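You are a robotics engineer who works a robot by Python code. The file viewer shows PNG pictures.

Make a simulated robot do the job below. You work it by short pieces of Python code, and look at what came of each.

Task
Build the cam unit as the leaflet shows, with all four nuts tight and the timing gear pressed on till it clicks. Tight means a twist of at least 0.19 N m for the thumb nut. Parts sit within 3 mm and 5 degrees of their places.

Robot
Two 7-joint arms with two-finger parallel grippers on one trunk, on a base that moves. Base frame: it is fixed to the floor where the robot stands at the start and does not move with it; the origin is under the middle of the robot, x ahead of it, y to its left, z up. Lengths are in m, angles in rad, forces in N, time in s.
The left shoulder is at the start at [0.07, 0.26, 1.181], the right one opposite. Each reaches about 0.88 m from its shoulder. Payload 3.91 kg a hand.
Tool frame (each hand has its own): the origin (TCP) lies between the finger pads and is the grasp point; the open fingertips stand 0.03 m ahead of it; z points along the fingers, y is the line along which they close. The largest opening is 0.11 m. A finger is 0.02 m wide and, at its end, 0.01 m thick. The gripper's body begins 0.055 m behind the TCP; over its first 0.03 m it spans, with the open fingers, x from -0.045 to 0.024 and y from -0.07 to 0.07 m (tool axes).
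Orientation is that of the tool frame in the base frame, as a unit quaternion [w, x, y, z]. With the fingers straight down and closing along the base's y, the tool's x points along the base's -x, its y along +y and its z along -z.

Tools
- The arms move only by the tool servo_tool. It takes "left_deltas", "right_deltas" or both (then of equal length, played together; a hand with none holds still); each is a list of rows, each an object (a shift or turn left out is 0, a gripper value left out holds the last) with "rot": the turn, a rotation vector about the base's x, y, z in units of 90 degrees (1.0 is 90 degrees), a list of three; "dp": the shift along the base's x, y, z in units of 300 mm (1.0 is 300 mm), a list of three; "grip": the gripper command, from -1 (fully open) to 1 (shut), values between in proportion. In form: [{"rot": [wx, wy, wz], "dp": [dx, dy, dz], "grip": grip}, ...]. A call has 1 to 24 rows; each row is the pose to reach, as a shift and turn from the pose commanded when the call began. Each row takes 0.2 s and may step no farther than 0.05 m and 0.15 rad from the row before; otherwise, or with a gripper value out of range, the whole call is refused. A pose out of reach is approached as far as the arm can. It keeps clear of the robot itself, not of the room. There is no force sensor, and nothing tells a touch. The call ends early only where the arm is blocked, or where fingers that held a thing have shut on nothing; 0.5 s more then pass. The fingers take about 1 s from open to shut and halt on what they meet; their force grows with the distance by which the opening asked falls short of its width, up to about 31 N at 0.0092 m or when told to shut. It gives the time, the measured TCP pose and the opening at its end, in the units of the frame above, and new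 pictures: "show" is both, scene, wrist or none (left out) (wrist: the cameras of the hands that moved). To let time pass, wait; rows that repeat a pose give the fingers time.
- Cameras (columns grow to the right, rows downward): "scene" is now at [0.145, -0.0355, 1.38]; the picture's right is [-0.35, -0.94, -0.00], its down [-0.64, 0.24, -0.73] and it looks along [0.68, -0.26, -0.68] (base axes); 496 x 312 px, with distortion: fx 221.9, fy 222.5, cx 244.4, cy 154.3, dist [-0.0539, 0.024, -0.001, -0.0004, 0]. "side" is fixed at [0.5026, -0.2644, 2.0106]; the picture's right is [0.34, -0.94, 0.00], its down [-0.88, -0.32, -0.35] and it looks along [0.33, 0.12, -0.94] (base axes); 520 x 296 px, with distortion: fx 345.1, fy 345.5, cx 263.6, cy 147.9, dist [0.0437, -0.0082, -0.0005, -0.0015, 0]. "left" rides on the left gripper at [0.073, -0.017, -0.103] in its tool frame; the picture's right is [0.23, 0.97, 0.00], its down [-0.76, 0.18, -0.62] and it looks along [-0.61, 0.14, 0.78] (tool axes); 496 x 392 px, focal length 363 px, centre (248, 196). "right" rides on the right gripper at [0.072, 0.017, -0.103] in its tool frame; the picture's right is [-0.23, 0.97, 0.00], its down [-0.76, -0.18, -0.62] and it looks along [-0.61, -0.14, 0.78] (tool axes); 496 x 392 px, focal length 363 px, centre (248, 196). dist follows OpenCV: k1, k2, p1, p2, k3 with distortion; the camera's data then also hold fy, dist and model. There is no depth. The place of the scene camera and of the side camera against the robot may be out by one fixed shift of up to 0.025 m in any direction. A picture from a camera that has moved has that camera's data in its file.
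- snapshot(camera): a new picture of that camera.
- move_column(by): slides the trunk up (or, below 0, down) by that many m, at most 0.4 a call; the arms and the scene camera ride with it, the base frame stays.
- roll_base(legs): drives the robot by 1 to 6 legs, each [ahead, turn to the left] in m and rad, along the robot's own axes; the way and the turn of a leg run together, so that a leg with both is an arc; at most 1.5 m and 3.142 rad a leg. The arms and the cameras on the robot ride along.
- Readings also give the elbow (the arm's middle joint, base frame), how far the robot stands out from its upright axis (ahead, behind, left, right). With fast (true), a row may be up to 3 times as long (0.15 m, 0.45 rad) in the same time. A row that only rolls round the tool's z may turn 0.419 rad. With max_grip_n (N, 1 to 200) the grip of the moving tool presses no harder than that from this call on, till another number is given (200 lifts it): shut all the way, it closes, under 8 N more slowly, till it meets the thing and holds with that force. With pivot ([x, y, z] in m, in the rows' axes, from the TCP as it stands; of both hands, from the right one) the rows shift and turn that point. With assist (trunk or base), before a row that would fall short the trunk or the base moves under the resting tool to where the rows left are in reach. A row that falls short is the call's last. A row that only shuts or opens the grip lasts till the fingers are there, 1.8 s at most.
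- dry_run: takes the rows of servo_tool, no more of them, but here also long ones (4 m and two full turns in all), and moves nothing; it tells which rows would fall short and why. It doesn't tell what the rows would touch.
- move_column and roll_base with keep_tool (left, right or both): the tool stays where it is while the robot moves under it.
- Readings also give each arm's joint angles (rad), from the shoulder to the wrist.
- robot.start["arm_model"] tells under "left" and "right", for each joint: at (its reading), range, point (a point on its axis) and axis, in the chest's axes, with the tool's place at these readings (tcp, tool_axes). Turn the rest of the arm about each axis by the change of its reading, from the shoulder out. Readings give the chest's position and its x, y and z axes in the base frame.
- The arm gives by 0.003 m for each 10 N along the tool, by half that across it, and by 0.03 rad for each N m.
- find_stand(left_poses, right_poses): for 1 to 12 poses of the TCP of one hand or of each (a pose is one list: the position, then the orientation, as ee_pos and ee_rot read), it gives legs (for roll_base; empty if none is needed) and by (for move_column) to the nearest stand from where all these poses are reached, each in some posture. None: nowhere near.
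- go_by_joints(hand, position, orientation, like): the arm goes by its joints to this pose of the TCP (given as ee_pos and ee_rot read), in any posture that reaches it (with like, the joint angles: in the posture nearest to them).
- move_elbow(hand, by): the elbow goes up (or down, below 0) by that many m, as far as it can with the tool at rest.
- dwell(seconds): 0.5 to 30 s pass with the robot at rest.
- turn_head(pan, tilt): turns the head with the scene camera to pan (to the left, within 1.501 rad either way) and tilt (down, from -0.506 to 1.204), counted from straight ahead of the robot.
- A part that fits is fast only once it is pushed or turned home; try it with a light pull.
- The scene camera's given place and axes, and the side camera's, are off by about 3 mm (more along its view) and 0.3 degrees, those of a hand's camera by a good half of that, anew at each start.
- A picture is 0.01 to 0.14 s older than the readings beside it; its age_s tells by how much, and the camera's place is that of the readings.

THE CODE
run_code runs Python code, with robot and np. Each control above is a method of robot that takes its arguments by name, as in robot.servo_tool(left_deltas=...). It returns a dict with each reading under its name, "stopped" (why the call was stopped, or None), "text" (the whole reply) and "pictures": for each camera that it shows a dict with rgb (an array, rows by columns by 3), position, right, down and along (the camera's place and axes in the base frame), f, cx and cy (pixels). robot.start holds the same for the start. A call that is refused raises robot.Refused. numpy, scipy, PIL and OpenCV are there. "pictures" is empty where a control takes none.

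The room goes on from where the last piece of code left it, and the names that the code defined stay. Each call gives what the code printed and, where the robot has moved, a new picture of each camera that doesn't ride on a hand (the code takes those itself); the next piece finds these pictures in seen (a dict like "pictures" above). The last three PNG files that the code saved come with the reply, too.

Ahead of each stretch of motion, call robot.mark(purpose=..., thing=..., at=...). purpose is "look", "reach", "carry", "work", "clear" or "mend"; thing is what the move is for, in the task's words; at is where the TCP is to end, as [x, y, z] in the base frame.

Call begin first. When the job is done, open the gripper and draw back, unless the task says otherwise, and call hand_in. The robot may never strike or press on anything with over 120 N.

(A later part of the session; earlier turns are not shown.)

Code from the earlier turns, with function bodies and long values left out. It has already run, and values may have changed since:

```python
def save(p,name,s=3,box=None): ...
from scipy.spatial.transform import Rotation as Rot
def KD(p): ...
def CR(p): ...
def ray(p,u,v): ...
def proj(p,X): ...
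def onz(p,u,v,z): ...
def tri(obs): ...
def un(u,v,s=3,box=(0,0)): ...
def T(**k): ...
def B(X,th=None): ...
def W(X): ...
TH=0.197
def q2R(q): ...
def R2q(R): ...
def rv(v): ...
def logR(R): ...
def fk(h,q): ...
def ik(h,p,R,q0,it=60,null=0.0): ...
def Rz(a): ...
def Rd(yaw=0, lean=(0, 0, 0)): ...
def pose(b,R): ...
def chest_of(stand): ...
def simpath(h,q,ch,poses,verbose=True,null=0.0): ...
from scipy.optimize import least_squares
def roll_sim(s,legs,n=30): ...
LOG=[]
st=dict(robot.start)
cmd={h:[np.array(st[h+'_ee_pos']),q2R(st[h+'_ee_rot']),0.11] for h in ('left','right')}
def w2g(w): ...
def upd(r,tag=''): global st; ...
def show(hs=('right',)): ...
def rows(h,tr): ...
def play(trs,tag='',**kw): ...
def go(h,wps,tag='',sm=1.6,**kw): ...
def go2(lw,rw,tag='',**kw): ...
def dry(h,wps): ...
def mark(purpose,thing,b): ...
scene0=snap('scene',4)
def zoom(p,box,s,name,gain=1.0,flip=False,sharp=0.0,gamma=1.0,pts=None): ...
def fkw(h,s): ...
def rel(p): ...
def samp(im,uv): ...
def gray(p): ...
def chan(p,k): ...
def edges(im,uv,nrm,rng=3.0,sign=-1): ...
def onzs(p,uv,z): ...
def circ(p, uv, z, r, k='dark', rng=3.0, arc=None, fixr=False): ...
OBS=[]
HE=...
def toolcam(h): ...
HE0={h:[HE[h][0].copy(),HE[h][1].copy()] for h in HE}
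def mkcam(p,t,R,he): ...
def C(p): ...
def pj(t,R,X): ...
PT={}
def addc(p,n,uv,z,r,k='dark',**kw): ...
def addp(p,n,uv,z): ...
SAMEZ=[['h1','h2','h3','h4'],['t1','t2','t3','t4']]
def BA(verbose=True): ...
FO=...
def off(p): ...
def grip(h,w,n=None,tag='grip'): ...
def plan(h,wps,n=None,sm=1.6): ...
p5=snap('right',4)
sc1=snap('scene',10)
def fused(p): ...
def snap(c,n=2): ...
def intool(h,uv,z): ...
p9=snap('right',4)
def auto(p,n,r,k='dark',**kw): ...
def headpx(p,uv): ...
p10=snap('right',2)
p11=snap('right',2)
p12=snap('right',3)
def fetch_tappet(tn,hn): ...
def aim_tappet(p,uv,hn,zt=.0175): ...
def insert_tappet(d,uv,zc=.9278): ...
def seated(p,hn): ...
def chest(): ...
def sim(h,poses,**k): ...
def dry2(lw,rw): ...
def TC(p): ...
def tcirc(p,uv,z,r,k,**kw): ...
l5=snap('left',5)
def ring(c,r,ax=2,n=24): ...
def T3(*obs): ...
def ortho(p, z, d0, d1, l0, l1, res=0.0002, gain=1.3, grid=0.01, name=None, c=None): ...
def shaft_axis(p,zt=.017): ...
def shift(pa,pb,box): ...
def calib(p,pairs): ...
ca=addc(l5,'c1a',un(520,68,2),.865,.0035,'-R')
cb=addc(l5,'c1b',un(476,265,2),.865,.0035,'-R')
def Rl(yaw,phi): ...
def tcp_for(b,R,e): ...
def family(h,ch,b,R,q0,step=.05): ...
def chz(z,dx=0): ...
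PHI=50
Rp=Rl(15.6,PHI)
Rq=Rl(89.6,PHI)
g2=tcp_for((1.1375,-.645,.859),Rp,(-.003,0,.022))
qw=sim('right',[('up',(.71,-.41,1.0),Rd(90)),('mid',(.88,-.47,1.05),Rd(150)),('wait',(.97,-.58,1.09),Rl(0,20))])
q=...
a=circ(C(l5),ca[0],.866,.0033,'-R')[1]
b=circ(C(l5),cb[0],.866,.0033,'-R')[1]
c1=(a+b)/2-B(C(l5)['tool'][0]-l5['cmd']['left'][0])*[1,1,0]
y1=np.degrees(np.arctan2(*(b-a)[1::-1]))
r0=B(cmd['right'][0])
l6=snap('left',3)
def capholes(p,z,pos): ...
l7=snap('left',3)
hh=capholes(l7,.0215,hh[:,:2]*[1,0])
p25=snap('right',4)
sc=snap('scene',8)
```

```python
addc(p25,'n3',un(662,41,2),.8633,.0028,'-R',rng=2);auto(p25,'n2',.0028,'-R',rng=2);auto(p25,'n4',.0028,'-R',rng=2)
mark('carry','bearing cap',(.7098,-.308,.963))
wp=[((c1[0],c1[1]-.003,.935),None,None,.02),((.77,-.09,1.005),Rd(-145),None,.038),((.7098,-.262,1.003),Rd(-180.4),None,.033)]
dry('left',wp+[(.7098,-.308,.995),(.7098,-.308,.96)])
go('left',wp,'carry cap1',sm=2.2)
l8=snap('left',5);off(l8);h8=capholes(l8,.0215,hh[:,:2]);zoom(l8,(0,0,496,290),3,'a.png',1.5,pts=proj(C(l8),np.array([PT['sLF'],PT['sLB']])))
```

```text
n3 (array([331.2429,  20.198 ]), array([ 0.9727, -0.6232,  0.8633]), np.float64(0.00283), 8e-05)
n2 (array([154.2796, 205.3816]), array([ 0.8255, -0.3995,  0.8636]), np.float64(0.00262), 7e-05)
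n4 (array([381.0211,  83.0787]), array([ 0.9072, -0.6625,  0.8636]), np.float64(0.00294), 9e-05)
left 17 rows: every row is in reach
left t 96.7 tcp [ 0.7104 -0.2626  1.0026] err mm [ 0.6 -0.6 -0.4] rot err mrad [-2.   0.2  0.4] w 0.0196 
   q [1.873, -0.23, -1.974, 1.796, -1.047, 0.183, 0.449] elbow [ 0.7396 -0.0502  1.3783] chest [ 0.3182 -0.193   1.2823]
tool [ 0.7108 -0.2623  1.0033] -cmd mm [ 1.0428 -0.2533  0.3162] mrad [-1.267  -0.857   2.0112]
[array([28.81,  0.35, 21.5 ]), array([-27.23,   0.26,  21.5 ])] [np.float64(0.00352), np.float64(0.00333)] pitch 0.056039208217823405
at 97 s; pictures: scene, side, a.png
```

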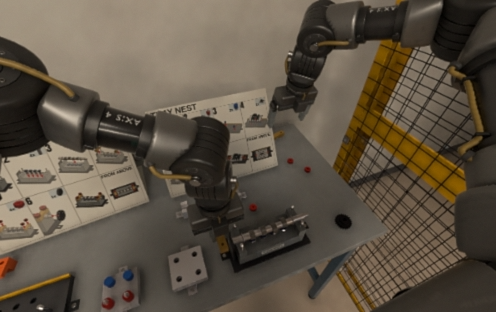

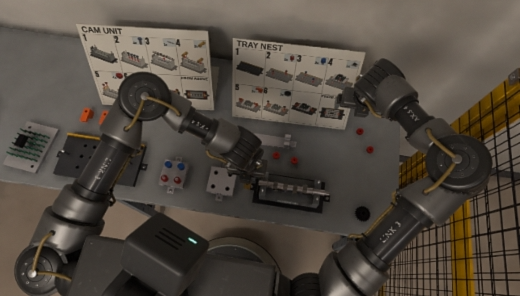

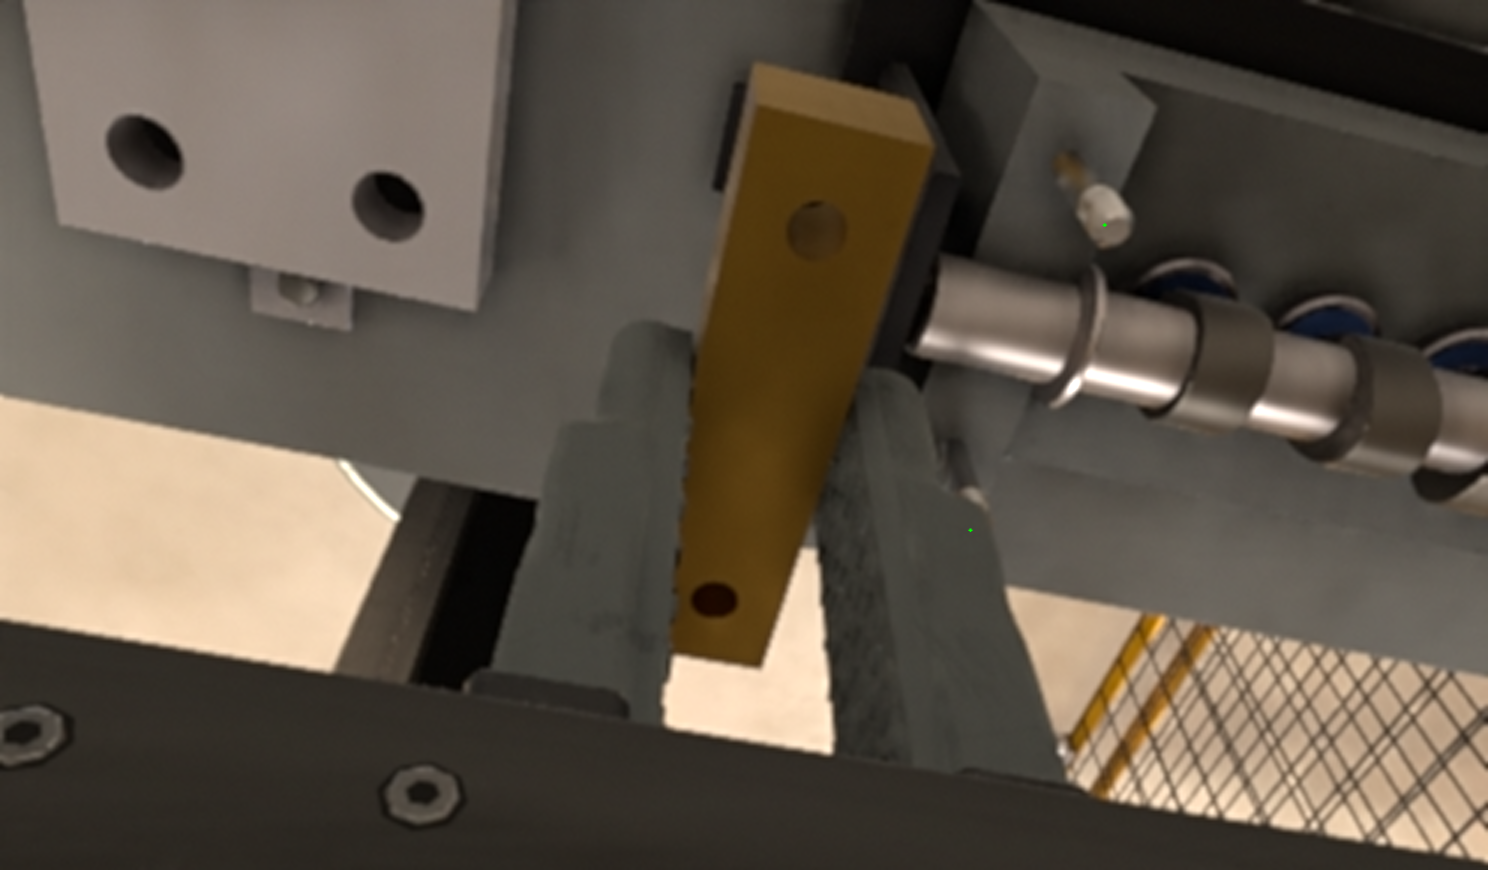

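```python
MODEL={'h1':(0,.048),'h2':(0,.016),'h3':(0,-.016),'h4':(0,-.048)}
for s,sl in (('L',1),('R',-1)):
    for f,sd_ in (('B',1),('F',-1)):
        MODEL['s'+s+f]=(.028*sd_,.088*sl);MODEL['p'+s+f+'i']=(.04*sd_,.078*sl);MODEL['p'+s+f+'o']=(.04*sd_,.098*sl)
SAMEZ.append([n for n in MODEL if n[0]=='p']);SAMEZ[[i for i,g in enumerate(SAMEZ) if 'o2' in g][0]].append('o1')
def rigid(M,X):
    m,x=M-M.mean(0),X-X.mean(0);a=np.arctan2((m[:,0]*x[:,1]-m[:,1]*x[:,0]).sum(),(m*x).sum());R=np.array([[np.cos(a),-np.sin(a)],[np.sin(a),np.cos(a)]])
    return R,X.mean(0)-R@M.mean(0),a
EPOCH_T=[1e9]
def BA(verbose=True):
    views=[]
    for o in OBS:
        if not any(o[0] is v for v in views): views.append(o[0])
    names=sorted({o[1] for o in OBS});F=[fused(v) for v in views];nv=len(views);N0=20
    vi=np.array([[i for i,v in enumerate(views) if v is o[0]][0] for o in OBS]);ni=np.array([names.index(o[1]) for o in OBS]);UV=np.array([o[2] for o in OBS]);SG=np.array([o[3] if len(o)>3 else .25 for o in OBS])
    X0=np.array([PT[n] for n in names]);mi=[i for i,n in enumerate(names) if n in MODEL];M=np.array([MODEL[names[i]] for i in mi]);gs=[[names.index(n) for n in g if n in names] for g in SAMEZ]
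    piv=W((.71,-.45,0))
    def unpack(x):
        he={h:[HE0[h][0]+x[6*i:6*i+3],HE0[h][1]@rv(x[6*i+3:6*i+6])] for i,h in enumerate(('right','left'))}
        V=x[N0:N0+6*nv].reshape(nv,6);TR=[]
        for v,(t,R),d in zip(views,F,V):
            t=t+d[:3];R=rv(d[3:])@R
            if 'cmd' not in v: t=Rz(x[14])@t+[x[12],x[13],0];R=Rz(x[14])@R
            if EPOCH_T[0]<1e8 and v['st']['t']<EPOCH_T[0]: t=Rz(x[19])@(t-piv)+piv+x[16:19];R=Rz(x[19])@R
            TR.append((t,R))
        return he,V,TR,X0+x[N0+6*nv:].reshape(-1,3)
    def res(x):
        he,V,TR,X=unpack(x);r=np.zeros((len(OBS),2))
        for i,v in enumerate(views):
            t,R=TR[i];e=he[v['cam']];m=vi==i
            r[m]=(pj(t+R@e[0],R@e[1],X[ni[m]])-UV[m])/SG[m,None]
        rf=[(pj(*he[h],np.array([s*(.01+x[15]),y,.03]))-uv)/.5 for h,s,y,uv in FO]
        rz=np.concatenate([(X[g,2]-X[g,2].mean())/1e-4 for g in gs if g])
        R,t,a=rigid(M,X[mi,:2])
        return np.r_[r.ravel(),np.ravel(rf),rz,((M@R.T+t-X[mi,:2])/1e-4).ravel(),x[:12]/np.tile([.002]*3+[.004]*3,2),x[12:20]/[.003,.003,.004,.0005,.003,.003,.0005,.004],(V/([.0005]*3+[.0011]*3)).ravel(),x[N0+6*nv:]/.03]
    s=least_squares(res,np.zeros(N0+6*nv+3*len(names)),x_scale=1e-3,max_nfev=8)
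    he,V,TR,X=unpack(s.x);HE.update(he);sg=np.sqrt(np.diag(np.linalg.inv(s.jac.T@s.jac)))
    for v,tr in zip(views,TR): v['ba']=tr
    for n,x in zip(names,X): PT[n]=x
    R,t,a=rigid(M,X[mi,:2]);global HYAW;HYAW=np.degrees(a-TH)
    print('cost %.1f'%(2*s.cost),'HE',(s.x[:12]*1e3).round(2),'odo',(s.x[12:20]*1e3).round(1),'housing',B(np.r_[t,0]),HYAW)
    r=s.fun[:2*len(OBS)].reshape(-1,2)
    print('big',[(o[0].get('id'),o[1],np.round(e,1)) for o,e in zip(OBS,r) if abs(e).max()>2])
    for i,n in enumerate(names):
        if verbose is True or (verbose and n[0] in verbose): print(n,B(PT[n]),(sg[N0+6*nv+3*i:][:3]*1e3).round(1))
addp(p9,'pRBo',un(56,133,6,(105,0)),.9197);addp(p12,'pRBo',un(152,108,2),.9197)
for pp,uv in [(p9,un(1351,166,6,(105,0))),(p10,un(722,123,3,(100,0))),(p11,un(768,183,3,(100,0)))]: addp(pp,'pRFi',uv,.9197)
addp(p5,'pLFi',un(1065,664,8,(200,100)),.9197);addp(p5,'pLFo',un(1079,845,8,(200,100)),.9197)
addc(l8,'o1',un(145,152),.8716,.0075);auto(l8,'o2',.0075)
addp(l8,'pLBi',un(1158,106),.9197);addp(l8,'sLB',un(1112,229),.9485)
BA('snpo');off(l8)
zoom(l8,(325,15,400,95),12,'a.png',1.6,sharp=1,pts=proj(C(l8),np.vstack([ring(PT['sLB'],.002),ring(PT['sLB']-[0,0,.001],.003),PT['pLBi']])))
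```

```text
o1 (array([47.8214, 50.6192]), array([ 0.6868, -0.1379,  0.8716]), np.float64(0.00749), 7e-05)
o2 (array([128.9151,  68.7319]), array([ 0.6866, -0.1877,  0.8718]), np.float64(0.00745), 5e-05)
cost 109.3 HE [-0.42 -0.08  2.29 -0.6   0.5   0.36 -0.14  0.32  0.95  1.62 -4.96 -2.68] odo [-1.6  2.2 -1.2 -0.5  0.  -0.   0.   0. ] housing [ 0.7099 -0.3957  0.    ] -0.4128808668218427
big []
n1 [ 0.8336 -0.3337  0.8635] [0.3 0.4 0.6]
n2 [ 0.8249 -0.3998  0.8635] [0.3 0.3 0.6]
n3 [ 0.9724 -0.6234  0.8635] [0.5 0.5 0.6]
n4 [ 0.9068 -0.6629  0.8635] [0.5 0.4 0.6]
o1 [ 0.6863 -0.1365  0.8719] [0.4 0.4 0.5]
o2 [ 0.686  -0.1862  0.8719] [0.2 0.2 0.5]
o3 [ 0.7358 -0.1369  0.8719] [0.2 0.3 0.5]
o4 [ 0.7354 -0.1864  0.8719] [0.2 0.3 0.5]
pLBi [ 0.7504 -0.318   0.9202] [0.2 0.2 0.4]
pLFi [ 0.6704 -0.3175  0.9202] [0.2 0.2 0.4]
pLFo [ 0.6706 -0.2974  0.9202] [0.2 0.2 0.4]
pRBo [ 0.7491 -0.494   0.9202] [0.2 0.2 0.4]
pRFi [ 0.6693 -0.4734  0.9202] [0.2 0.2 0.4]
sLB [ 0.7385 -0.3079  0.9486] [0.2 0.2 0.4]
sLF [ 0.6825 -0.3075  0.9486] [0.2 0.2 0.3]
sRB [ 0.7373 -0.484   0.9486] [0.2 0.2 0.3]
sRF [ 0.6813 -0.4834  0.9486] [0.2 0.2 0.3]
tool [ 0.7109 -0.2611  1.0032] -cmd mm [1.0831 0.8938 0.2101] mrad [-0.3965 -0.3157  2.8037]
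at 97 s; pictures: a.png
```

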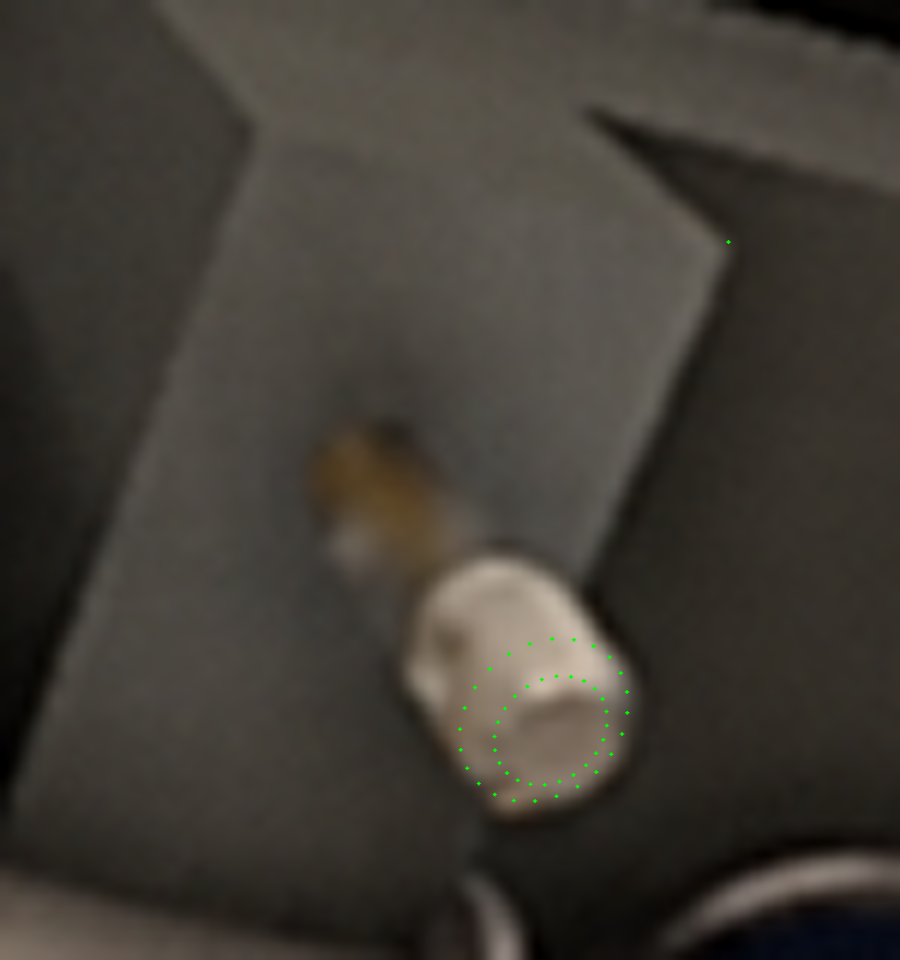

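```python
def addq(p,n,uv,z,sg=.35):
    addp(p,n,uv,z);OBS[-1]=OBS[-1][:3]+(sg,)
addq(l8,'pLBi',un(731,252,12,(325,15)),.92);addq(l8,'sLB',un(560,747,12,(325,15)),.9485)
BA(False);off(l8);h8=capholes(l8,.0215,hh[:,:2])
def cap_err(p,h,names,zb=.015):
    t,R=C(p)['tool'];X=B(np.array([t+R@x for x in h]));S=B(np.array([PT[n] for n in names]));print('stud-hole mm',(S-X)*1e3)
    a=np.arctan2(*(S[0]-S[1])[1::-1])-np.arctan2(*(X[0]-X[1])[1::-1]);return (S-X).mean(0),(a+np.pi)%(2*np.pi)-np.pi
d,a=cap_err(l8,h8,['sLB','sLF']);print(d,a)
b=B(cmd['left'][0])+d
go('left',[((b[0],b[1]+.004,.998),Rz(a)@cmd['left'][1],None,.016),((b[0],b[1],.990),None,None,.006)],'hover cap1',sm=2)
l9=snap('left',5);off(l9);h9=capholes(l9,.0215,hh[:,:2]);print(cap_err(l9,h9,['sLB','sLF']))
def HP(d,l,z):
    mi=[n for n in MODEL if n in PT];R,t,a=rigid(np.array([MODEL[n] for n in mi]),np.array([PT[n][:2] for n in mi]));return np.r_[R@[d,l]+t,z]
pts=[HP(.04,l,.8963) for l in np.arange(-.05,.08,.004)]+[HP(.04,l,z) for l in(.078,.098) for z in np.arange(.86,.921,.004)]+[HP(dd,l,.9202) for l in(.078,.098) for dd in np.arange(-.04,.041,.004)]
zoom(l9,(0,0,496,250),3,'a.png',1.5,pts=proj(C(l9),np.vstack([pts,ring(PT['o2'],.0075)])))
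```

```text
cost 116.0 HE [-0.39 -0.1   2.22 -0.52  0.62  0.32 -0.12  0.15  1.01  1.19 -4.03 -2.87] odo [-1.6  2.1 -1.3 -0.5 -0.   0.   0.  -0. ] housing [ 0.7098 -0.3958  0.    ] -0.39595125599268616
big []
tool [ 0.711  -0.261   1.0031] -cmd mm [1.2181 1.0427 0.085 ] mrad [-0.4313 -0.2131  3.1026]
[array([28.9 ,  0.21, 21.5 ]), array([-27.21,   0.27,  21.5 ])] [np.float64(0.00352), np.float64(0.00333)] pitch 0.056115059260846804
stud-hole mm [[ -1.5457 -46.7686 -32.7418]
 [ -1.3638 -46.5158 -32.7823]]
[-0.0015 -0.0466 -0.0328] -0.004527756546533368
left t 98.5 tcp [ 0.7093 -0.3089  0.9905] err mm [ 0.9 -0.3  0.5] rot err mrad [ 0.   0.  -1.3] w 0.0196 
   q [1.84, -0.353, -1.981, 1.625, -1.052, 0.225, 0.41] elbow [ 0.7252 -0.0932  1.3606] chest [ 0.3177 -0.1957  1.2817]
tool [ 0.7092 -0.3103  0.991 ] -cmd mm [ 0.8342 -1.6362  0.9844] mrad [-1.3461 -0.1091 -1.0625]
[array([28.89,  0.19, 21.5 ]), array([-27.21,   0.25,  21.5 ])] [np.float64(0.00347), np.float64(0.00326)] pitch 0.05609479059985851
stud-hole mm [[  0.3163   2.8018 -20.6388]
 [  0.4744   2.5705 -20.6844]]
(array([ 0.0004,  0.0027, -0.0207]), np.float64(0.004103737422116893))
at 98 s; pictures: scene, side, a.png
```

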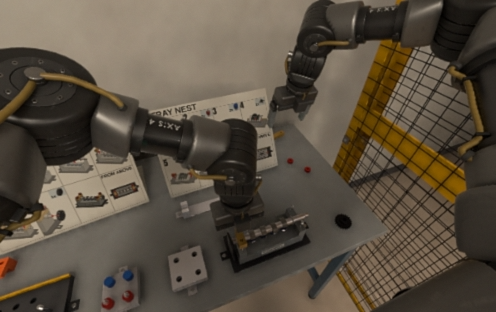

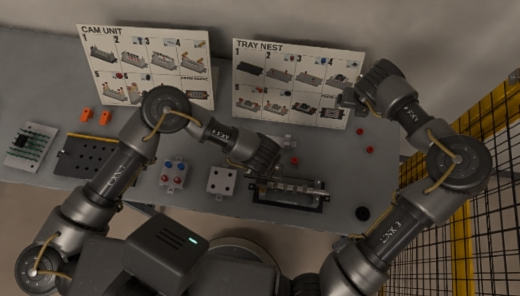

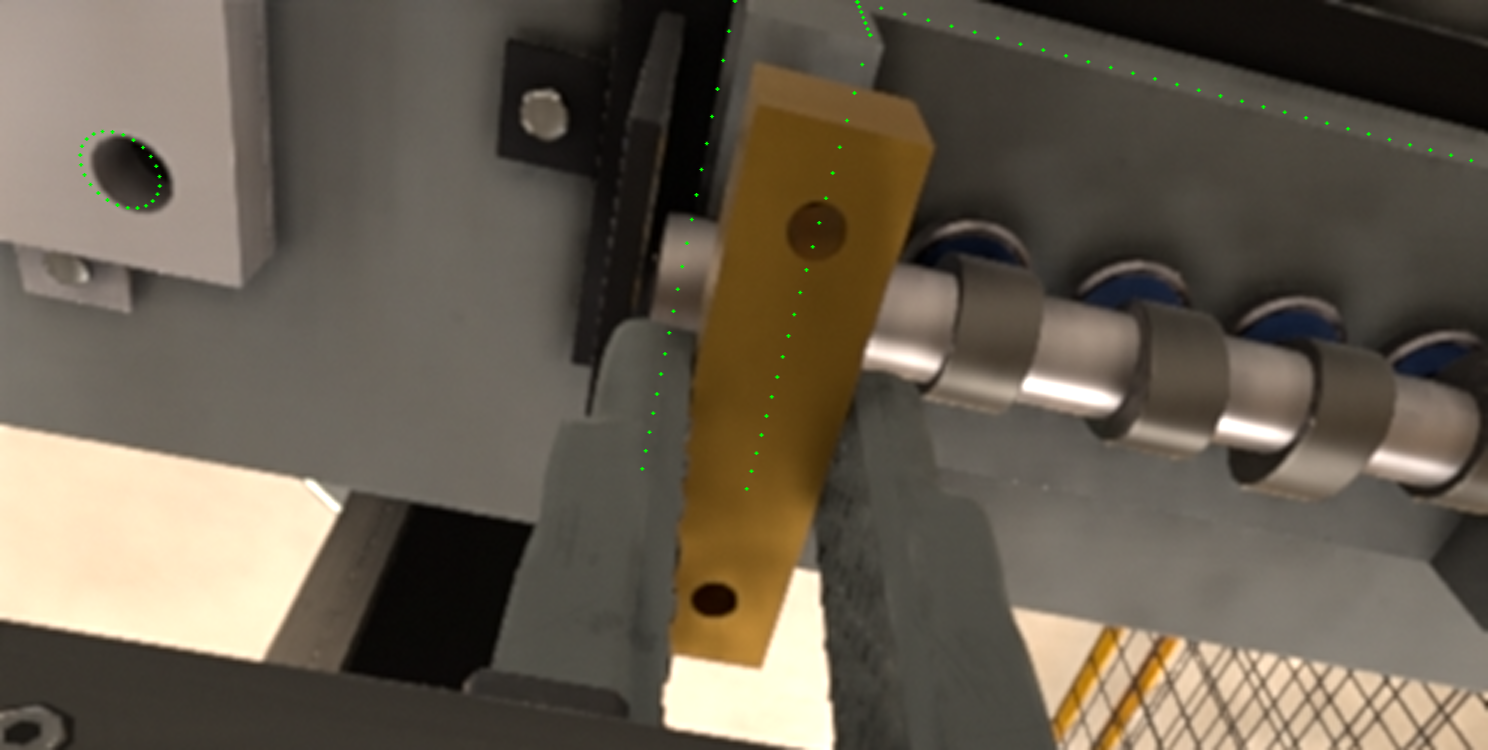

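```python
addc(l9,'o2',un(132,174),.8719,.0075);addq(l9,'pLBi',un(885,46),.92)
for tag,r,c in LOG[3:]:
    ca_=np.array(r['chest axes']).T;s=f"{tag[:10]:10s} chest {((B(r['chest position'])-[.318,-.1938,1.2813])*1e3).round(1)} {(B(logR(ca_@Rz(-.1883)))*1e3).round(1)}"
    for h in('left','right'): s+=f" {h[0]} rd {(B(r[h+'_ee_pos']-c[h][0])*1e3).round(1)} fk {(B(fkw(h,r)[0]-c[h][0])*1e3).round(1)}"
    print(s)
rel(l9)
```

```text
o2 (array([43.5814, 57.9709]), array([ 0.6855, -0.1884,  0.8719]), np.float64(0.00752), 6e-05)
pre t2     chest [-0.4 -0.  -0.2] [-0.3  0.1  0. ] l rd [-0.3 -0.7 -2.7] fk [-0.9 -1.3 -2. ] r rd [ 1.6 -0.  -1.5] fk [ 0.7  0.  -1.2]
down t2    chest [-0.3 -0.4 -1.8] [-0.3  0.   0. ] l rd [-0.6 -0.6 -2.3] fk [-0.6 -0.9 -1.6] r rd [ 0.4  0.5 -1.9] fk [ 0.  -0.6 -0.7]
grip       chest [-0.1 -0.6 -1.8] [-0.2  0.1  0. ] l rd [-0.6 -0.9 -2.4] fk [-0.5 -1.  -1.6] r rd [ 0.6 -0.7 -1.5] fk [ 0.4 -1.2  0.2]
carry t2   chest [-0.2 -2.8  0.2] [1.9 0.3 0. ] l rd [ 1.2 -2.7 -1.2] fk [-0.4 -3.4 -0.9] r rd [ 0.7 42.5 37.5] fk [ 0.3 42.4 37.3]
pre t4     chest [-0.7 -0.2  0.1] [-0.1  0.2  0. ] l rd [-0.4 -1.7 -2.3] fk [-1.1 -1.  -1.3] r rd [-0.4 -0.5  0.8] fk [-0.3  0.4  2. ]
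down t4    chest [ 0.9 -0.1  0.6] [-0.1  0.1  0. ] l rd [-0.5 -1.7 -2.3] fk [ 0.6 -0.7 -1.5] r rd [ 0.3  0.3 -1.1] fk [ 1.1  0.3 -0.2]
grip       chest [ 1.  -0.1  0.5] [-0.1  0.2  0. ] l rd [-0.4 -1.7 -2.4] fk [ 0.4 -0.8 -2.4] r rd [1.2 0.6 0.6] fk [1.6 0.6 0.5]
lift t4    chest [-1.3  0.7  0.7] [-0.2  0.1  0. ] l rd [-0.5 -1.6 -2.4] fk [-1.4 -0.1 -2.6] r rd [0.7 1.2 0.3] fk [-0.7  2.1 -0.1]
carry t4   chest [-1.2  0.7  0.3] [-0.2  0.2  0. ] l rd [-0.4 -1.6 -2.4] fk [-1.4 -0.1 -2.5] r rd [1.8 0.9 0.3] fk [-0.6  1.7  0.3]
enter t4   chest [-1.1  0.5  0.3] [-0.1  0.2  0.1] l rd [-0.4 -1.7 -2.3] fk [-1.4 -0.1 -2.4] r rd [1.3 0.2 1. ] fk [-0.3  1.4 -0.5]
in t4      chest [-1.   0.4  0.3] [0.  0.3 0. ] l rd [-0.3 -1.8 -2.3] fk [-1.3 -0.3 -2.5] r rd [0.4 0.6 0.1] fk [-0.3  2.2  0.2]
grip       chest [-1.2  0.5  0.3] [-0.   0.1  0. ] l rd [-0.4 -1.8 -2.3] fk [-1.4 -0.2 -2.4] r rd [0.2 0.6 0.1] fk [-0.   2.2  0.3]
reach t3   chest [ 0.4 -0.4  0.2] [-0.1  0.1  0. ] l rd [-0.4 -1.6 -2.3] fk [ 0.1 -1.1 -2.5] r rd [ 0.7 -1.2 -0.5] fk [ 0.9 -0.4 -0.9]
grip       chest [ 0.4 -0.4  0.2] [-0.1  0.2  0. ] l rd [-0.4 -1.7 -2.3] fk [ 0.1 -1.1 -2.5] r rd [1.4 1.6 1.9] fk [ 0.3  0.8 -0.4]
carry t3   chest [ 0.4 -0.6  0.7] [0.1 0.2 0. ] l rd [-0.3 -1.9 -2.3] fk [ 0.5 -1.3 -1.8] r rd [ 0.9  1.5 -1. ] fk [ 1.   1.1 -0. ]
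insert     chest [ 0.4 -0.1  0.7] [-0.4  0.2  0.1] l rd [-0.4 -1.4 -2.3] fk [ 0.5 -0.8 -1.9] r rd [0.9 0.1 0.5] fk [0.9 1.6 0.4]
grip       chest [ 0.4 -0.4  0.7] [-0.1  0.1 -0.1] l rd [-0.4 -1.8 -2.3] fk [ 0.5 -1.1 -1.8] r rd [ 0.4 -0.1  0.7] fk [0.2 0.2 0. ]
reach t1   chest [-1.  -0.3 -1.7] [-0.2  0.2  0. ] l rd [-0.3 -1.6 -2.3] fk [-1.  -1.  -2.3] r rd [-0.5  1.1  0. ] fk [-1.4  0.9 -0.1]
grip       chest [-1.  -0.3 -1.7] [-0.2  0.1  0. ] l rd [-0.4 -1.6 -2.3] fk [-1.6 -1.1 -2.5] r rd [-0.3  0.9 -0.4] fk [-1.2  0.7 -0.6]
carry t1   chest [ 0.3  0.3 -0.1] [0.1 0.2 0. ] l rd [-0.4 -1.9 -2.3] fk [-0.1 -0.4 -2.1] r rd [1.5 0.  0.3] fk [ 1.   1.4 -0.4]
insert     chest [ 0.3  0.4 -0.1] [-0.   0.2  0. ] l rd [-0.4 -1.8 -2.3] fk [-0.  -0.3 -2.2] r rd [1.2 1.1 0.2] fk [1.  1.6 0.3]
grip       chest [ 0.2  0.4 -0.1] [-0.1  0.1  0. ] l rd [-0.4 -1.8 -2.3] fk [-0.4 -0.3 -3. ] r rd [1.2 1.2 0.2] fk [1.7 1.6 0.3]
left pre   chest [ 0.2  0.4 -0.6] [0.  0.1 0. ] l rd [-1.  -1.6 -2.4] fk [-1.1 -0.7 -2.7] r rd [1.3 1.1 0.2] fk [ 1.   1.7 -0.1]
left down  chest [0.3 0.3 0. ] [0.  0.1 0.1] l rd [-0.4 -0.3  0.4] fk [ 0.3  0.6 -0.3] r rd [ 0.9  0.3 -0.2] fk [1.4 0.5 0. ]
grip       chest [0.2 0.3 0. ] [0.  0.1 0. ] l rd [-0.7 -0.4  0.9] fk [0.6 0.9 0.3] r rd [ 0.8  0.1 -0.2] fk [1.3 0.5 0. ]
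face       chest [0.2 0.4 0.1] [-0.   0.1  0. ] l rd [-0.3 -0.5  0.3] fk [ 1.2  1.  -0.3] r rd [ 0.9 -0.6  0.4] fk [ 0.4  0.6 -0.1]
take       chest [0.6 0.1 0.5] [-0.2  0.3  0. ] l rd [-0.1 -0.5  0.1] fk [ 1.2  0.8 -0.8] r rd [ 1.2  0.4 -1.3] fk [ 0.7  0.9 -1.3]
grip       chest [ 0.5 -0.1  0.5] [-0.1  0.2  0. ] l rd [ 0.1 -0.8  0.1] fk [ 1.4  0.1 -0.6] r rd [ 1.6  0.1 -1.3] fk [ 2.   0.6 -1.4]
grip       chest [0.5 0.  0.5] [-0.1  0.2  0. ] l rd [1.8 0.1 0.1] fk [ 1.5  0.5 -1.5] r rd [ 1.5  0.1 -1.2] fk [ 1.2  0.8 -1. ]
to h1      chest [-0.6 -1.   0.3] [-0.1  0.   0.1] l rd [-0.2  0.2  0.5] fk [-0.8 -1.   0.4] r rd [ 0.2 -1.1 -0.3] fk [-0.6 -1.4  0.1]
insert     chest [-0.1 -1.1  0.4] [-0.   0.4  0. ] l rd [0.1 0.1 0.4] fk [-0.2 -0.8  0.3] r rd [ 0.4 -1.2  0.3] fk [ 0.3 -1.7  0.5]
grip       chest [-0.4 -1.   0.4] [-0.1  0.2  0.1] l rd [-0.1  0.2  0.5] fk [-0.4 -1.5  0.4] r rd [ 0.5 -1.2  0.2] fk [ 0.1 -1.6  0.6]
pre shaft  chest [-0.4 -1.   0.5] [-0.1  0.2  0. ] l rd [-0.1  0.1  0.5] fk [-0.4 -1.5  0.5] r rd [-0.1  0.2  1. ] fk [-0.6 -0.9  0.4]
down shaft chest [ 0.4  0.1 -1.1] [-0.2  0.2  0. ] l rd [-0.1  0.2  0.5] fk [-0.6  0.4 -0.8] r rd [ 0.5 -0.  -0.1] fk [ 1.1  0.7 -0.3]
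grip       chest [ 0.2 -0.  -1. ] [-0.1  0.   0. ] l rd [-0.2  0.1  0.6] fk [-0.7  0.2 -0.5] r rd [ 0.8 -0.5  0. ] fk [ 0.9  1.  -0.8]
lift shaft chest [ 0.1 -0.5 -0.4] [-0.   0.8  0. ] l rd [-0.2  0.3 -0.3] fk [-1.  -0.2 -0.4] r rd [ 1.4 -1.1  0.8] fk [ 0.8 -0.1  0.7]
carry shaf chest [0.2 0.6 0.5] [0.3 0.6 0. ] l rd [0.2 0.  0. ] fk [0.4 0.4 0.5] r rd [ 1.  -2.  -1.1] fk [0.3 0.4 0.1]
seat shaft chest [0.3 0.7 0.5] [0.2 0.6 0. ] l rd [0.1 0.1 0.1] fk [0.4 0.4 0.4] r rd [ 0.3 -0.8  0.8] fk [0.4 1.  0.7]
grip       chest [-0.1  1.   1.2] [-0.1  0.1  0. ] l rd [-0.3  0.4  0. ] fk [0.2 0.7 1.3] r rd [ 0.5 -0.1 -1. ] fk [-0.3  1.7  0.3]
cap1 down  chest [0.2 1.1 1.7] [-0.2  0.4  0. ] l rd [ 0.9 -0.3 -0.1] fk [0.8 1.7 0.7] r rd [1.1 0.3 0.4] fk [0.7 1.8 1.7]
grip       chest [0.1 0.9 1.7] [0.  0.2 0. ] l rd [ 0.8 -0.8 -0.3] fk [0.  1.3 0.3] r rd [0.9 0.5 0.5] fk [0.6 1.6 1.6]
carry cap1 chest [0.2 0.8 1. ] [0.1 0.4 0.1] l rd [ 0.6 -0.6 -0.4] fk [0.3 1.2 1.1] r rd [1.  0.4 0.4] fk [0.4 1.2 0.8]
hover cap1 chest [-0.3 -1.9  0.4] [0.4 0.3 0. ] l rd [ 0.9 -0.3  0.5] fk [-0.1 -2.4  1.2] r rd [1.1 0.  0.3] fk [-0.1 -1.5  0.1]
left read [ 0.0727 -0.0161 -0.1037] [-0.5687 -0.4481  1.2876]
left fk [ 0.0736 -0.018  -0.103 ] [-0.5668 -0.449   1.2871]
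left cmd [ 0.0736 -0.0157 -0.1042] [-0.5685 -0.4485  1.2888]
at 98 s; pictures: none, as the robot has not moved
```

```python
BREAKS=[9.9,17.0,58.5,1e9]
def seg(t): 
    i=np.searchsorted(BREAKS,t);return BREAKS[i-1],BREAKS[i]
_sc={}
def segstats(h,t):
    a,b=seg(t);L=[(r,c) for tag,r,c in LOG if a<r['t']<b and not r['stopped'] and tag not in('roll','col')];key=(h,a,len(L))
    if key not in _sc:
        A=[r for tag,r,c in LOG if (a<r['t']<b if a>100 else 9.9<r['t']<BREAKS[3])]
        cp=np.mean([r['chest position'] for r in A],0);D=[];last=None
        for r,c in L:
            if last is None or np.linalg.norm(c[h][0]-last)>1e-4:
                s=dict(r);s['chest position']=cp;D+=[r[h+'_ee_pos']-c[h][0],fkw(h,s)[0]-c[h][0]]
            last=c[h][0]
        _sc[key]=cp,(np.median(D,0) if len(D)>3 else None)
    return _sc[key]
def fused(p):
    h=p['cam'];s=dict(p['st']);co=None
    if 'cmd' in p: s['chest position'],co=segstats(h,s['t'])
    Rc=CR(p)@HE0[h][1].T;tf,Rf=fkw(h,s)
    R=Rot.from_matrix([q2R(s[h+'_ee_rot']),Rf,Rc]).mean().as_matrix()
    t=np.average([s[h+'_ee_pos'],tf,p['position']-R@HE0[h][0]],0,[1,1.3,.8])
    if co is not None and not p.get('camonly'):
        tc=p['cmd'][h][0]+co
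        if np.linalg.norm(tc-t)<.0022: t=.5*t+.5*tc
    return t,R
BA('s');off(l8);off(l9);h9=capholes(l9,.0215,hh[:,:2]);d,a=cap_err(l9,h9,['sLB','sLF']);print(d,a)
pts=[HP(.04,l,.8963) for l in np.arange(-.05,.08,.004)]+[HP(.04,l,z) for l in(.078,.098) for z in np.arange(.86,.921,.004)]+[HP(dd,l,.9202) for l in(.078,.098) for dd in np.arange(-.04,.041,.004)]
zoom(l9,(200,0,400,100),7,'a.png',1.6,pts=proj(C(l9),np.vstack([pts,ring(PT['o2'],.0075)])))
```

```text
cost 108.2 HE [-0.31 -0.03  2.17 -0.7   0.54  0.38 -0.1   0.12  0.77  2.03 -3.68 -3.35] odo [-1.4  1.8 -1.3 -0.5  0.  -0.   0.  -0. ] housing [ 0.7099 -0.3961  0.    ] -0.3894930037560429
big []
sLB [ 0.7384 -0.3084  0.9488] [0.2 0.2 0.3]
sLF [ 0.6825 -0.308   0.9487] [0.2 0.2 0.3]
sRB [ 0.7373 -0.4844  0.9487] [0.2 0.2 0.3]
sRF [ 0.6813 -0.4839  0.9487] [0.2 0.2 0.3]
tool [ 0.7109 -0.2612  1.0029] -cmd mm [ 1.0981  0.7787 -0.0834] mrad [-0.6023 -0.6456  2.5441]
tool [ 0.7098 -0.3083  0.9905] -cmd mm [1.4069 0.3654 0.4572] mrad [-0.8235 -0.2159 -0.5838]
[array([28.94,  0.19, 21.5 ]), array([-27.21,   0.28,  21.5 ])] [np.float64(0.00348), np.float64(0.00326)] pitch 0.056147712804862776
stud-hole mm [[ -0.2762   0.4499 -20.2026]
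 [ -0.0479   0.2611 -20.24  ]]
[-0.0002  0.0004 -0.0202] 0.0033327129610114525
at 98 s; pictures: a.png
```

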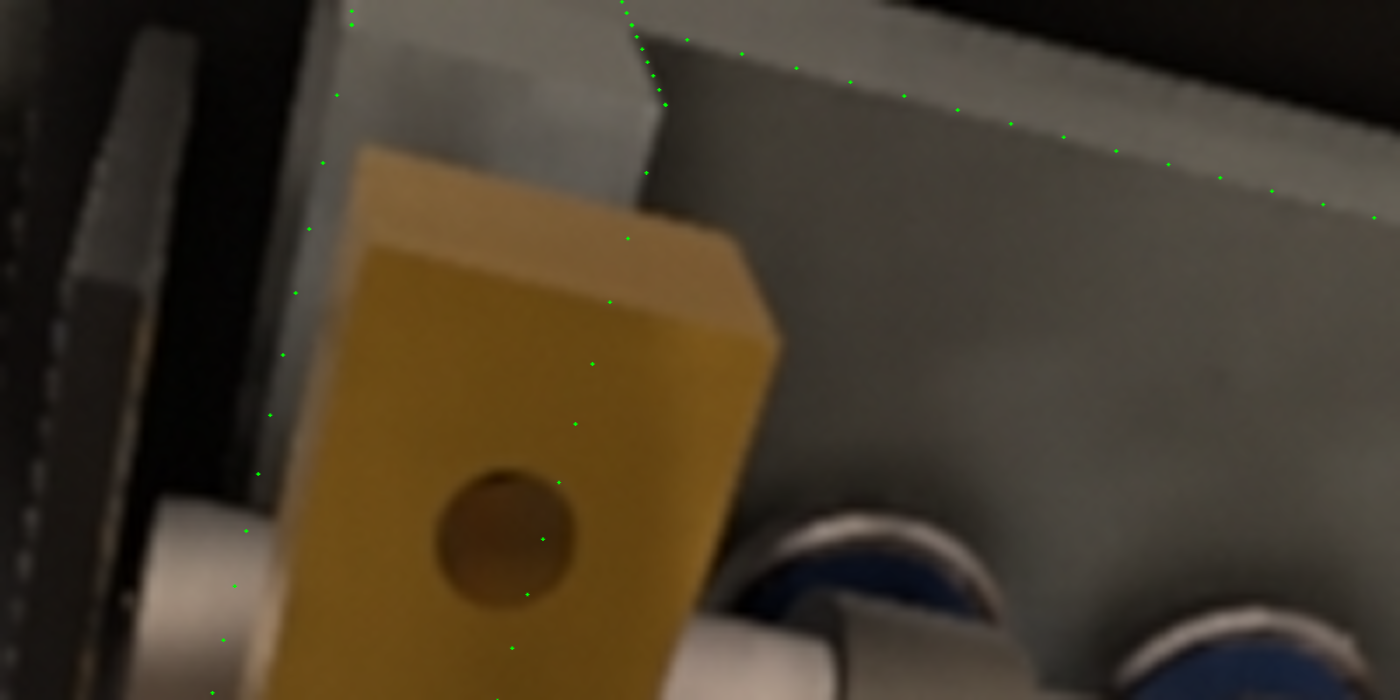

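```python
b=B(cmd['left'][0])+d+[0,.0001,0]
go('left',[((b[0],b[1],.987),Rz(a/2)@cmd['left'][1],None,.003),((b[0],b[1],.9805),None,None,.003)],'enter cap1')
l10=snap('left',2);h10=capholes(l10,.0215,hh[:,:2]);off(l10)
if abs(h10-h9).max()<.0004 and st['left_ee_pos'][2]<.9825:
    go('left',[((b[0],b[1],.9630),None,None,.006)],'on cap1')
l11=snap('left',3);off(l11);print(shift(l9,l11,(255,25,305,55)))
save(np.hstack([zoom(x,(150,0,400,250),3,None,1.5) for x in(l10,l11)]),'a.png',1)
```

```text
left t 99.8 tcp [ 0.7081 -0.3091  0.9797] err mm [-0.1 -0.9 -0.8] rot err mrad [ 0.  0. -1.] w 0.0196 
   q [1.819, -0.356, -1.995, 1.623, -1.047, 0.206, 0.41] elbow [ 0.7269 -0.0954  1.3565] chest [ 0.3178 -0.1956  1.2817]
[array([28.93,  0.2 , 21.5 ]), array([-27.21,   0.27,  21.5 ])] [np.float64(0.00342), np.float64(0.00325)] pitch 0.05614867314219739
tool [ 0.7082 -0.3086  0.9806] -cmd mm [ 0.0215 -0.4153  0.0842] mrad [-0.5823  0.1584 -1.7029]
left t 101.0 tcp [ 0.7092 -0.3085  0.9656] err mm [ 1.1 -0.3  2.6] rot err mrad [-2.2 -1.8 -1. ] w 0.0196 
   q [1.785, -0.365, -2.023, 1.6, -1.035, 0.183, 0.396] elbow [ 0.729  -0.0982  1.3408] chest [ 0.3177 -0.1939  1.282 ]
tool [ 0.7095 -0.309   0.9654] -cmd mm [ 1.3283 -0.8633  2.4191] mrad [-2.4027 -1.4076 -1.1105]
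[4.95 1.95 0.71]
at 101 s; pictures: scene, side, a.png
```

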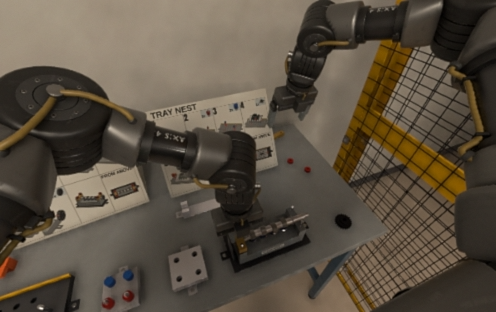

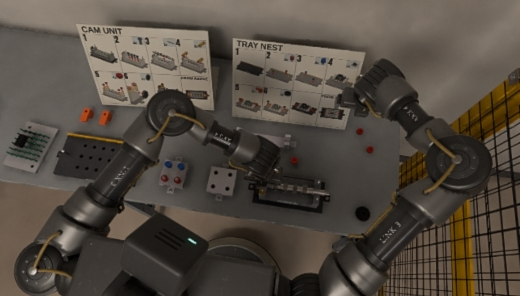

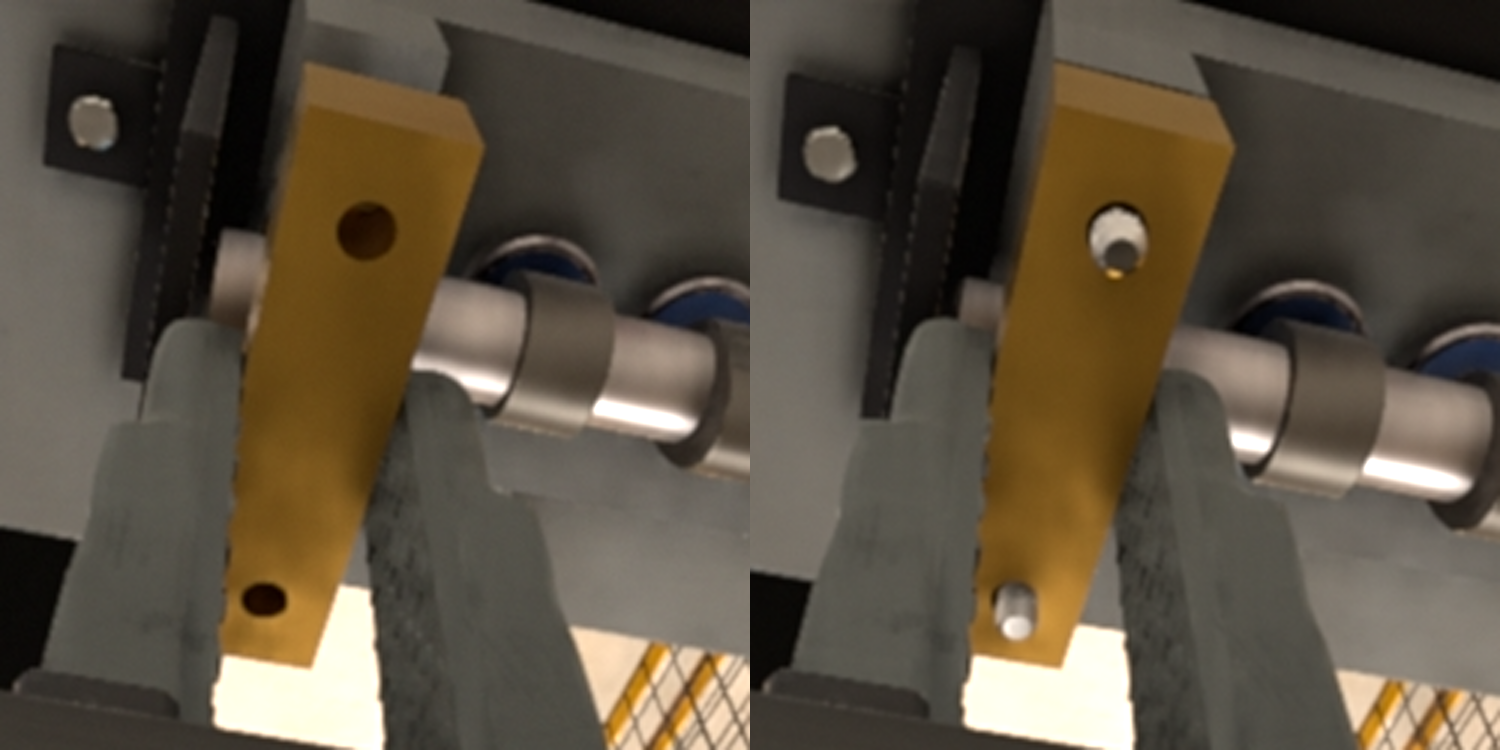

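```python
mark('clear','bearing cap',(b[0],b[1],1.0))
play({'left':[(W((b[0],b[1],.9665)),cmd['left'][1],.03),(W((b[0],b[1],.968)),cmd['left'][1],.034)]},'release');show(('left',))
l12=snap('left',4);off(l12)
pts=[HP(dd,l,z) for l in(.078,.098) for dd in(-.04,.04) for z in(.9202,.9352)]
zoom(l12,(150,0,400,250),5,'a.png',1.5,pts=proj(C(l12),np.array(pts)))
```

```text
left t 101.7 tcp [ 0.709  -0.309   0.9674] err mm [ 0.9 -0.8 -0.6] rot err mrad [-2.2 -1.8 -1. ] w 0.0334 
   q [1.792, -0.361, -2.014, 1.609, -1.04, 0.185, 0.401] elbow [ 0.7273 -0.0946  1.3452] chest [ 0.3179 -0.1944  1.2819]
tool [ 0.7087 -0.3085  0.9684] -cmd mm [ 0.4918 -0.3348  0.3688] mrad [-2.0361 -1.2567 -0.981 ]
at 102 s; pictures: scene, side, a.png
```

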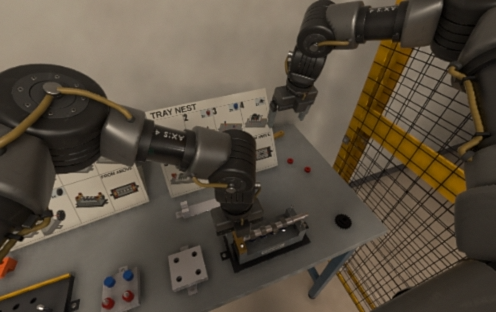

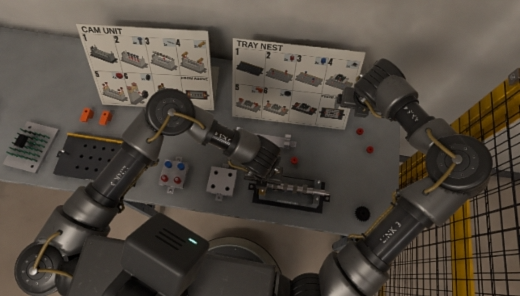

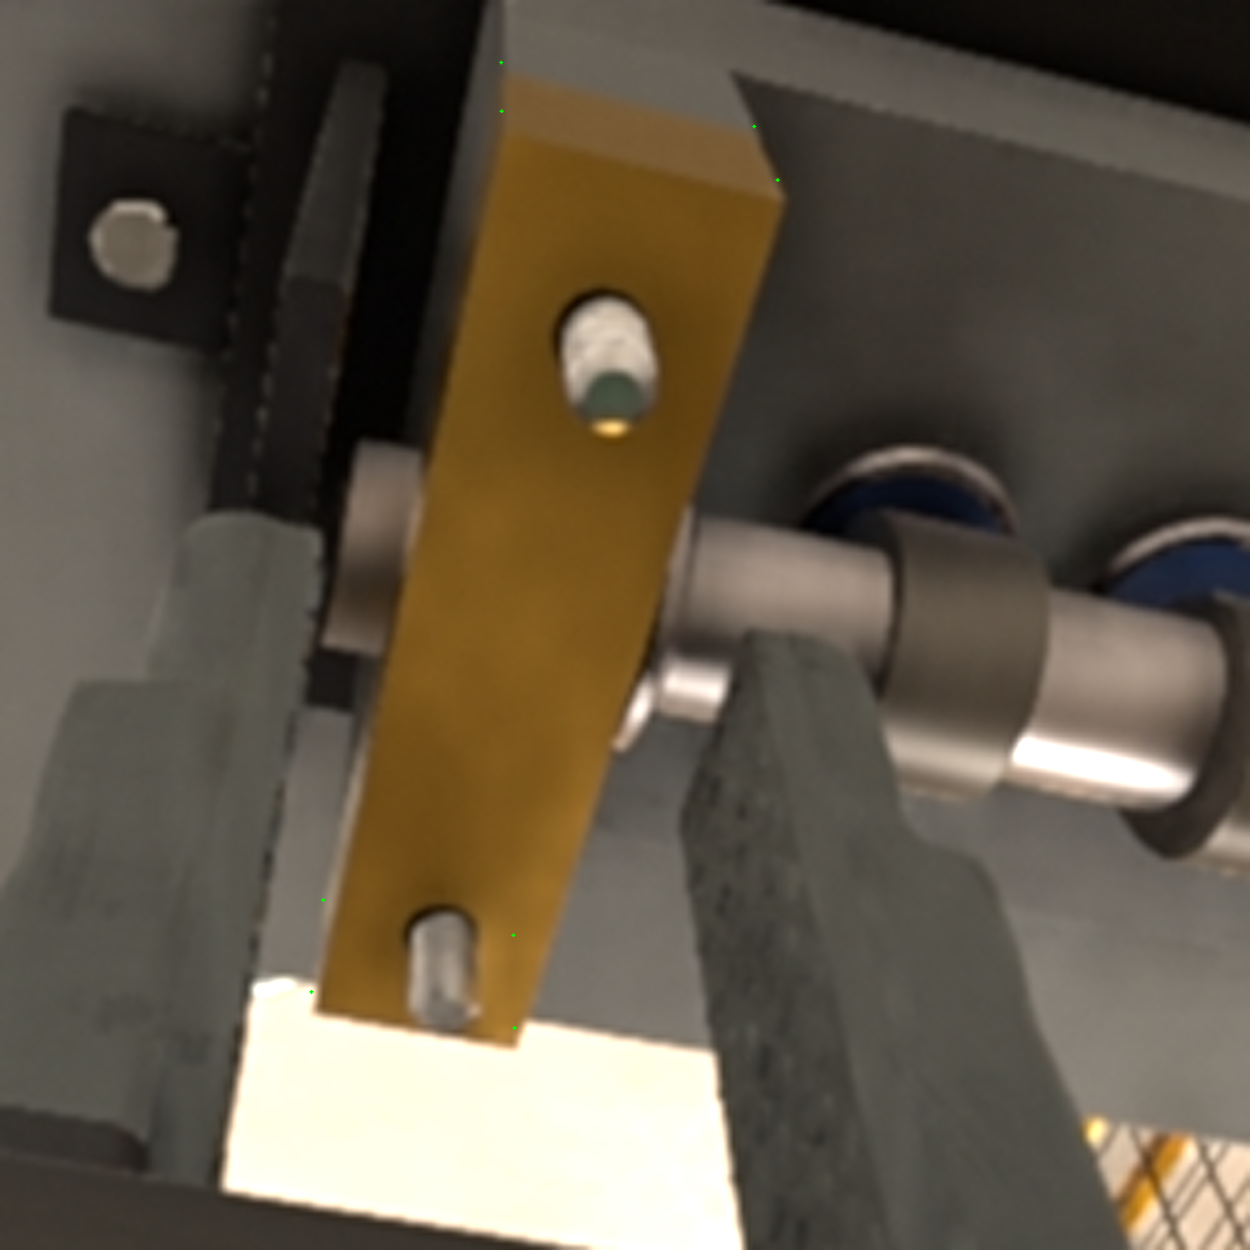

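```python
mark('clear','bearing cap',(.71,.02,1.15))
go('left',[((b[0],b[1],1.01),None,None,.025),((.71,.02,1.15),Rd(-150),.06,.042)],'park left',sm=2.2)
c0=segstats('right',st['t'])[0];h0=np.mean([np.arctan2(r['chest axes'][0][1],r['chest axes'][0][0]) for t_,r,c in LOG[3:]]);s0=(*B(c0)[:2],h0-TH);print(s0)
goal=np.array([.352,-.115,0.0])
s=least_squares(lambda x:roll_sim(s0,[(-.13,0),(.025,x[0]),(x[1],x[2])])[-1]-goal,[.6,.15,-.6]).x
legs=[[-.13,0.0],[.025,float(s[0])],[float(s[1]),float(s[2])]];o=roll_sim(s0,legs);print(legs)
for n in ('right_ee_pos','right_elbow','left_ee_pos','left_elbow'):
    e=Rz(-h0)@(st[n]-c0);dd=o[:,0]+e[0]*np.cos(o[:,2])-e[1]*np.sin(o[:,2]);ll=o[:,1]+e[0]*np.sin(o[:,2])+e[1]*np.cos(o[:,2]);print(n,dd.min().round(2),dd.max().round(2),ll.min().round(2),ll.max().round(2))
```

```text
left t 104.8 tcp [0.7091 0.0192 1.1493] err mm [-0.9 -0.8 -0.7] rot err mrad [ 0.7 -3.9  0.7] w 0.0598 
   q [2.217, 0.593, -1.906, 2.367, -1.22, 0.394, 0.716] elbow [0.6612 0.2528 1.4727] chest [ 0.3192 -0.1952  1.2824]
(np.float64(0.3179654648046402), np.float64(-0.19392952222170423), np.float64(-0.008672396411157579))
[[-0.13, 0.0], [0.025, 0.8956097593631154], [0.16264553937179085, -0.8869373629553593]]
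right_ee_pos 0.8 0.99 -0.55 0.07
right_elbow 0.53 0.8 -0.67 -0.21
left_ee_pos 0.29 0.74 0.02 0.26
left_elbow 0.08 0.69 0.25 0.42
at 105 s; pictures: scene, side
```

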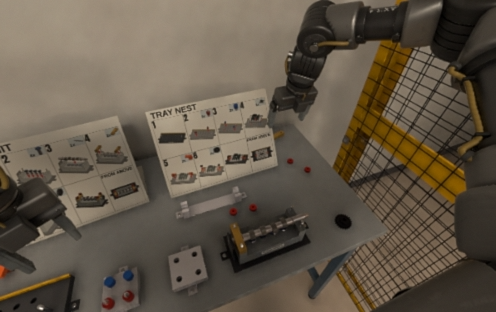

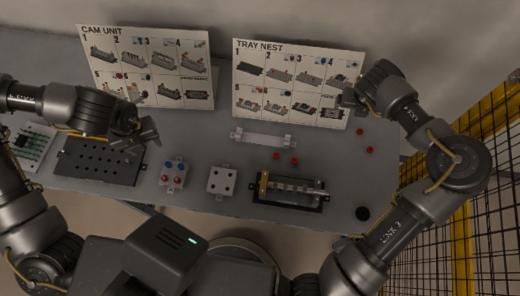

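```python
s=least_squares(lambda x:roll_sim(s0,[(-.19,0),(.03,x[0]),(x[1],x[2])])[-1]-goal,[.6,.15,-.6]).x
legs=[[-.19,0.0],[.03,float(s[0])],[float(s[1]),float(s[2])]];print(legs)
old={h:[cmd[h][0]+segstats(h,st['t'])[1],cmd[h][1].copy()] for h in cmd};T_ROLL=st['t']+.3
mark('reach','far bearing cap',(.965,-.465,1.01))
r=robot.roll_base(legs=legs);upd(r,'roll');ra=dict(r)
Rc=np.array(st['chest axes']).T;hd=np.arctan2(Rc[1,0],Rc[0,0]);print('heading',hd-TH,B(st['chest position']))
for h in cmd:
    cmd[h][0]=Rz(hd-h0)@(old[h][0]-c0)+np.r_[st['chest position'][:2],c0[2]];cmd[h][1]=Rz(hd-h0)@old[h][1]
show(('left','right'))
assert not r['stopped'] and B(st['right_ee_pos'])[0]<.985
BREAKS=[9.9,17.0,58.5,T_ROLL,1e9];EPOCH_T[0]=T_ROLL
```

```text
[[-0.19, 0.0], [0.03, 0.674115580306403], [0.21142210777343984, -0.6654431838908361]]
heading 0.004866995042551697 [ 0.3492 -0.1138  1.2828]
left t 110.7 tcp [0.7379 0.1046 1.1494] err mm [-0.4 -0.6 -0.9] rot err mrad [-1.  -6.3  0.5] w 0.0598 
   q [2.215, 0.593, -1.904, 2.363, -1.222, 0.396, 0.712] elbow [0.6873 0.3356 1.4733] chest [ 0.3492 -0.1138  1.2828]
right t 110.7 tcp [ 0.9666 -0.4611  1.1205] err mm [0.2 0.5 0.4] rot err mrad [-5.2  2.1 -1. ] w 0.0982 
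   q [2.107, 0.663, -2.211, 1.602, -1.098, 0.201, -0.661] elbow [ 0.7003 -0.5854  1.4282] chest [ 0.3492 -0.1138  1.2828]
at 111 s; pictures: scene, side
```

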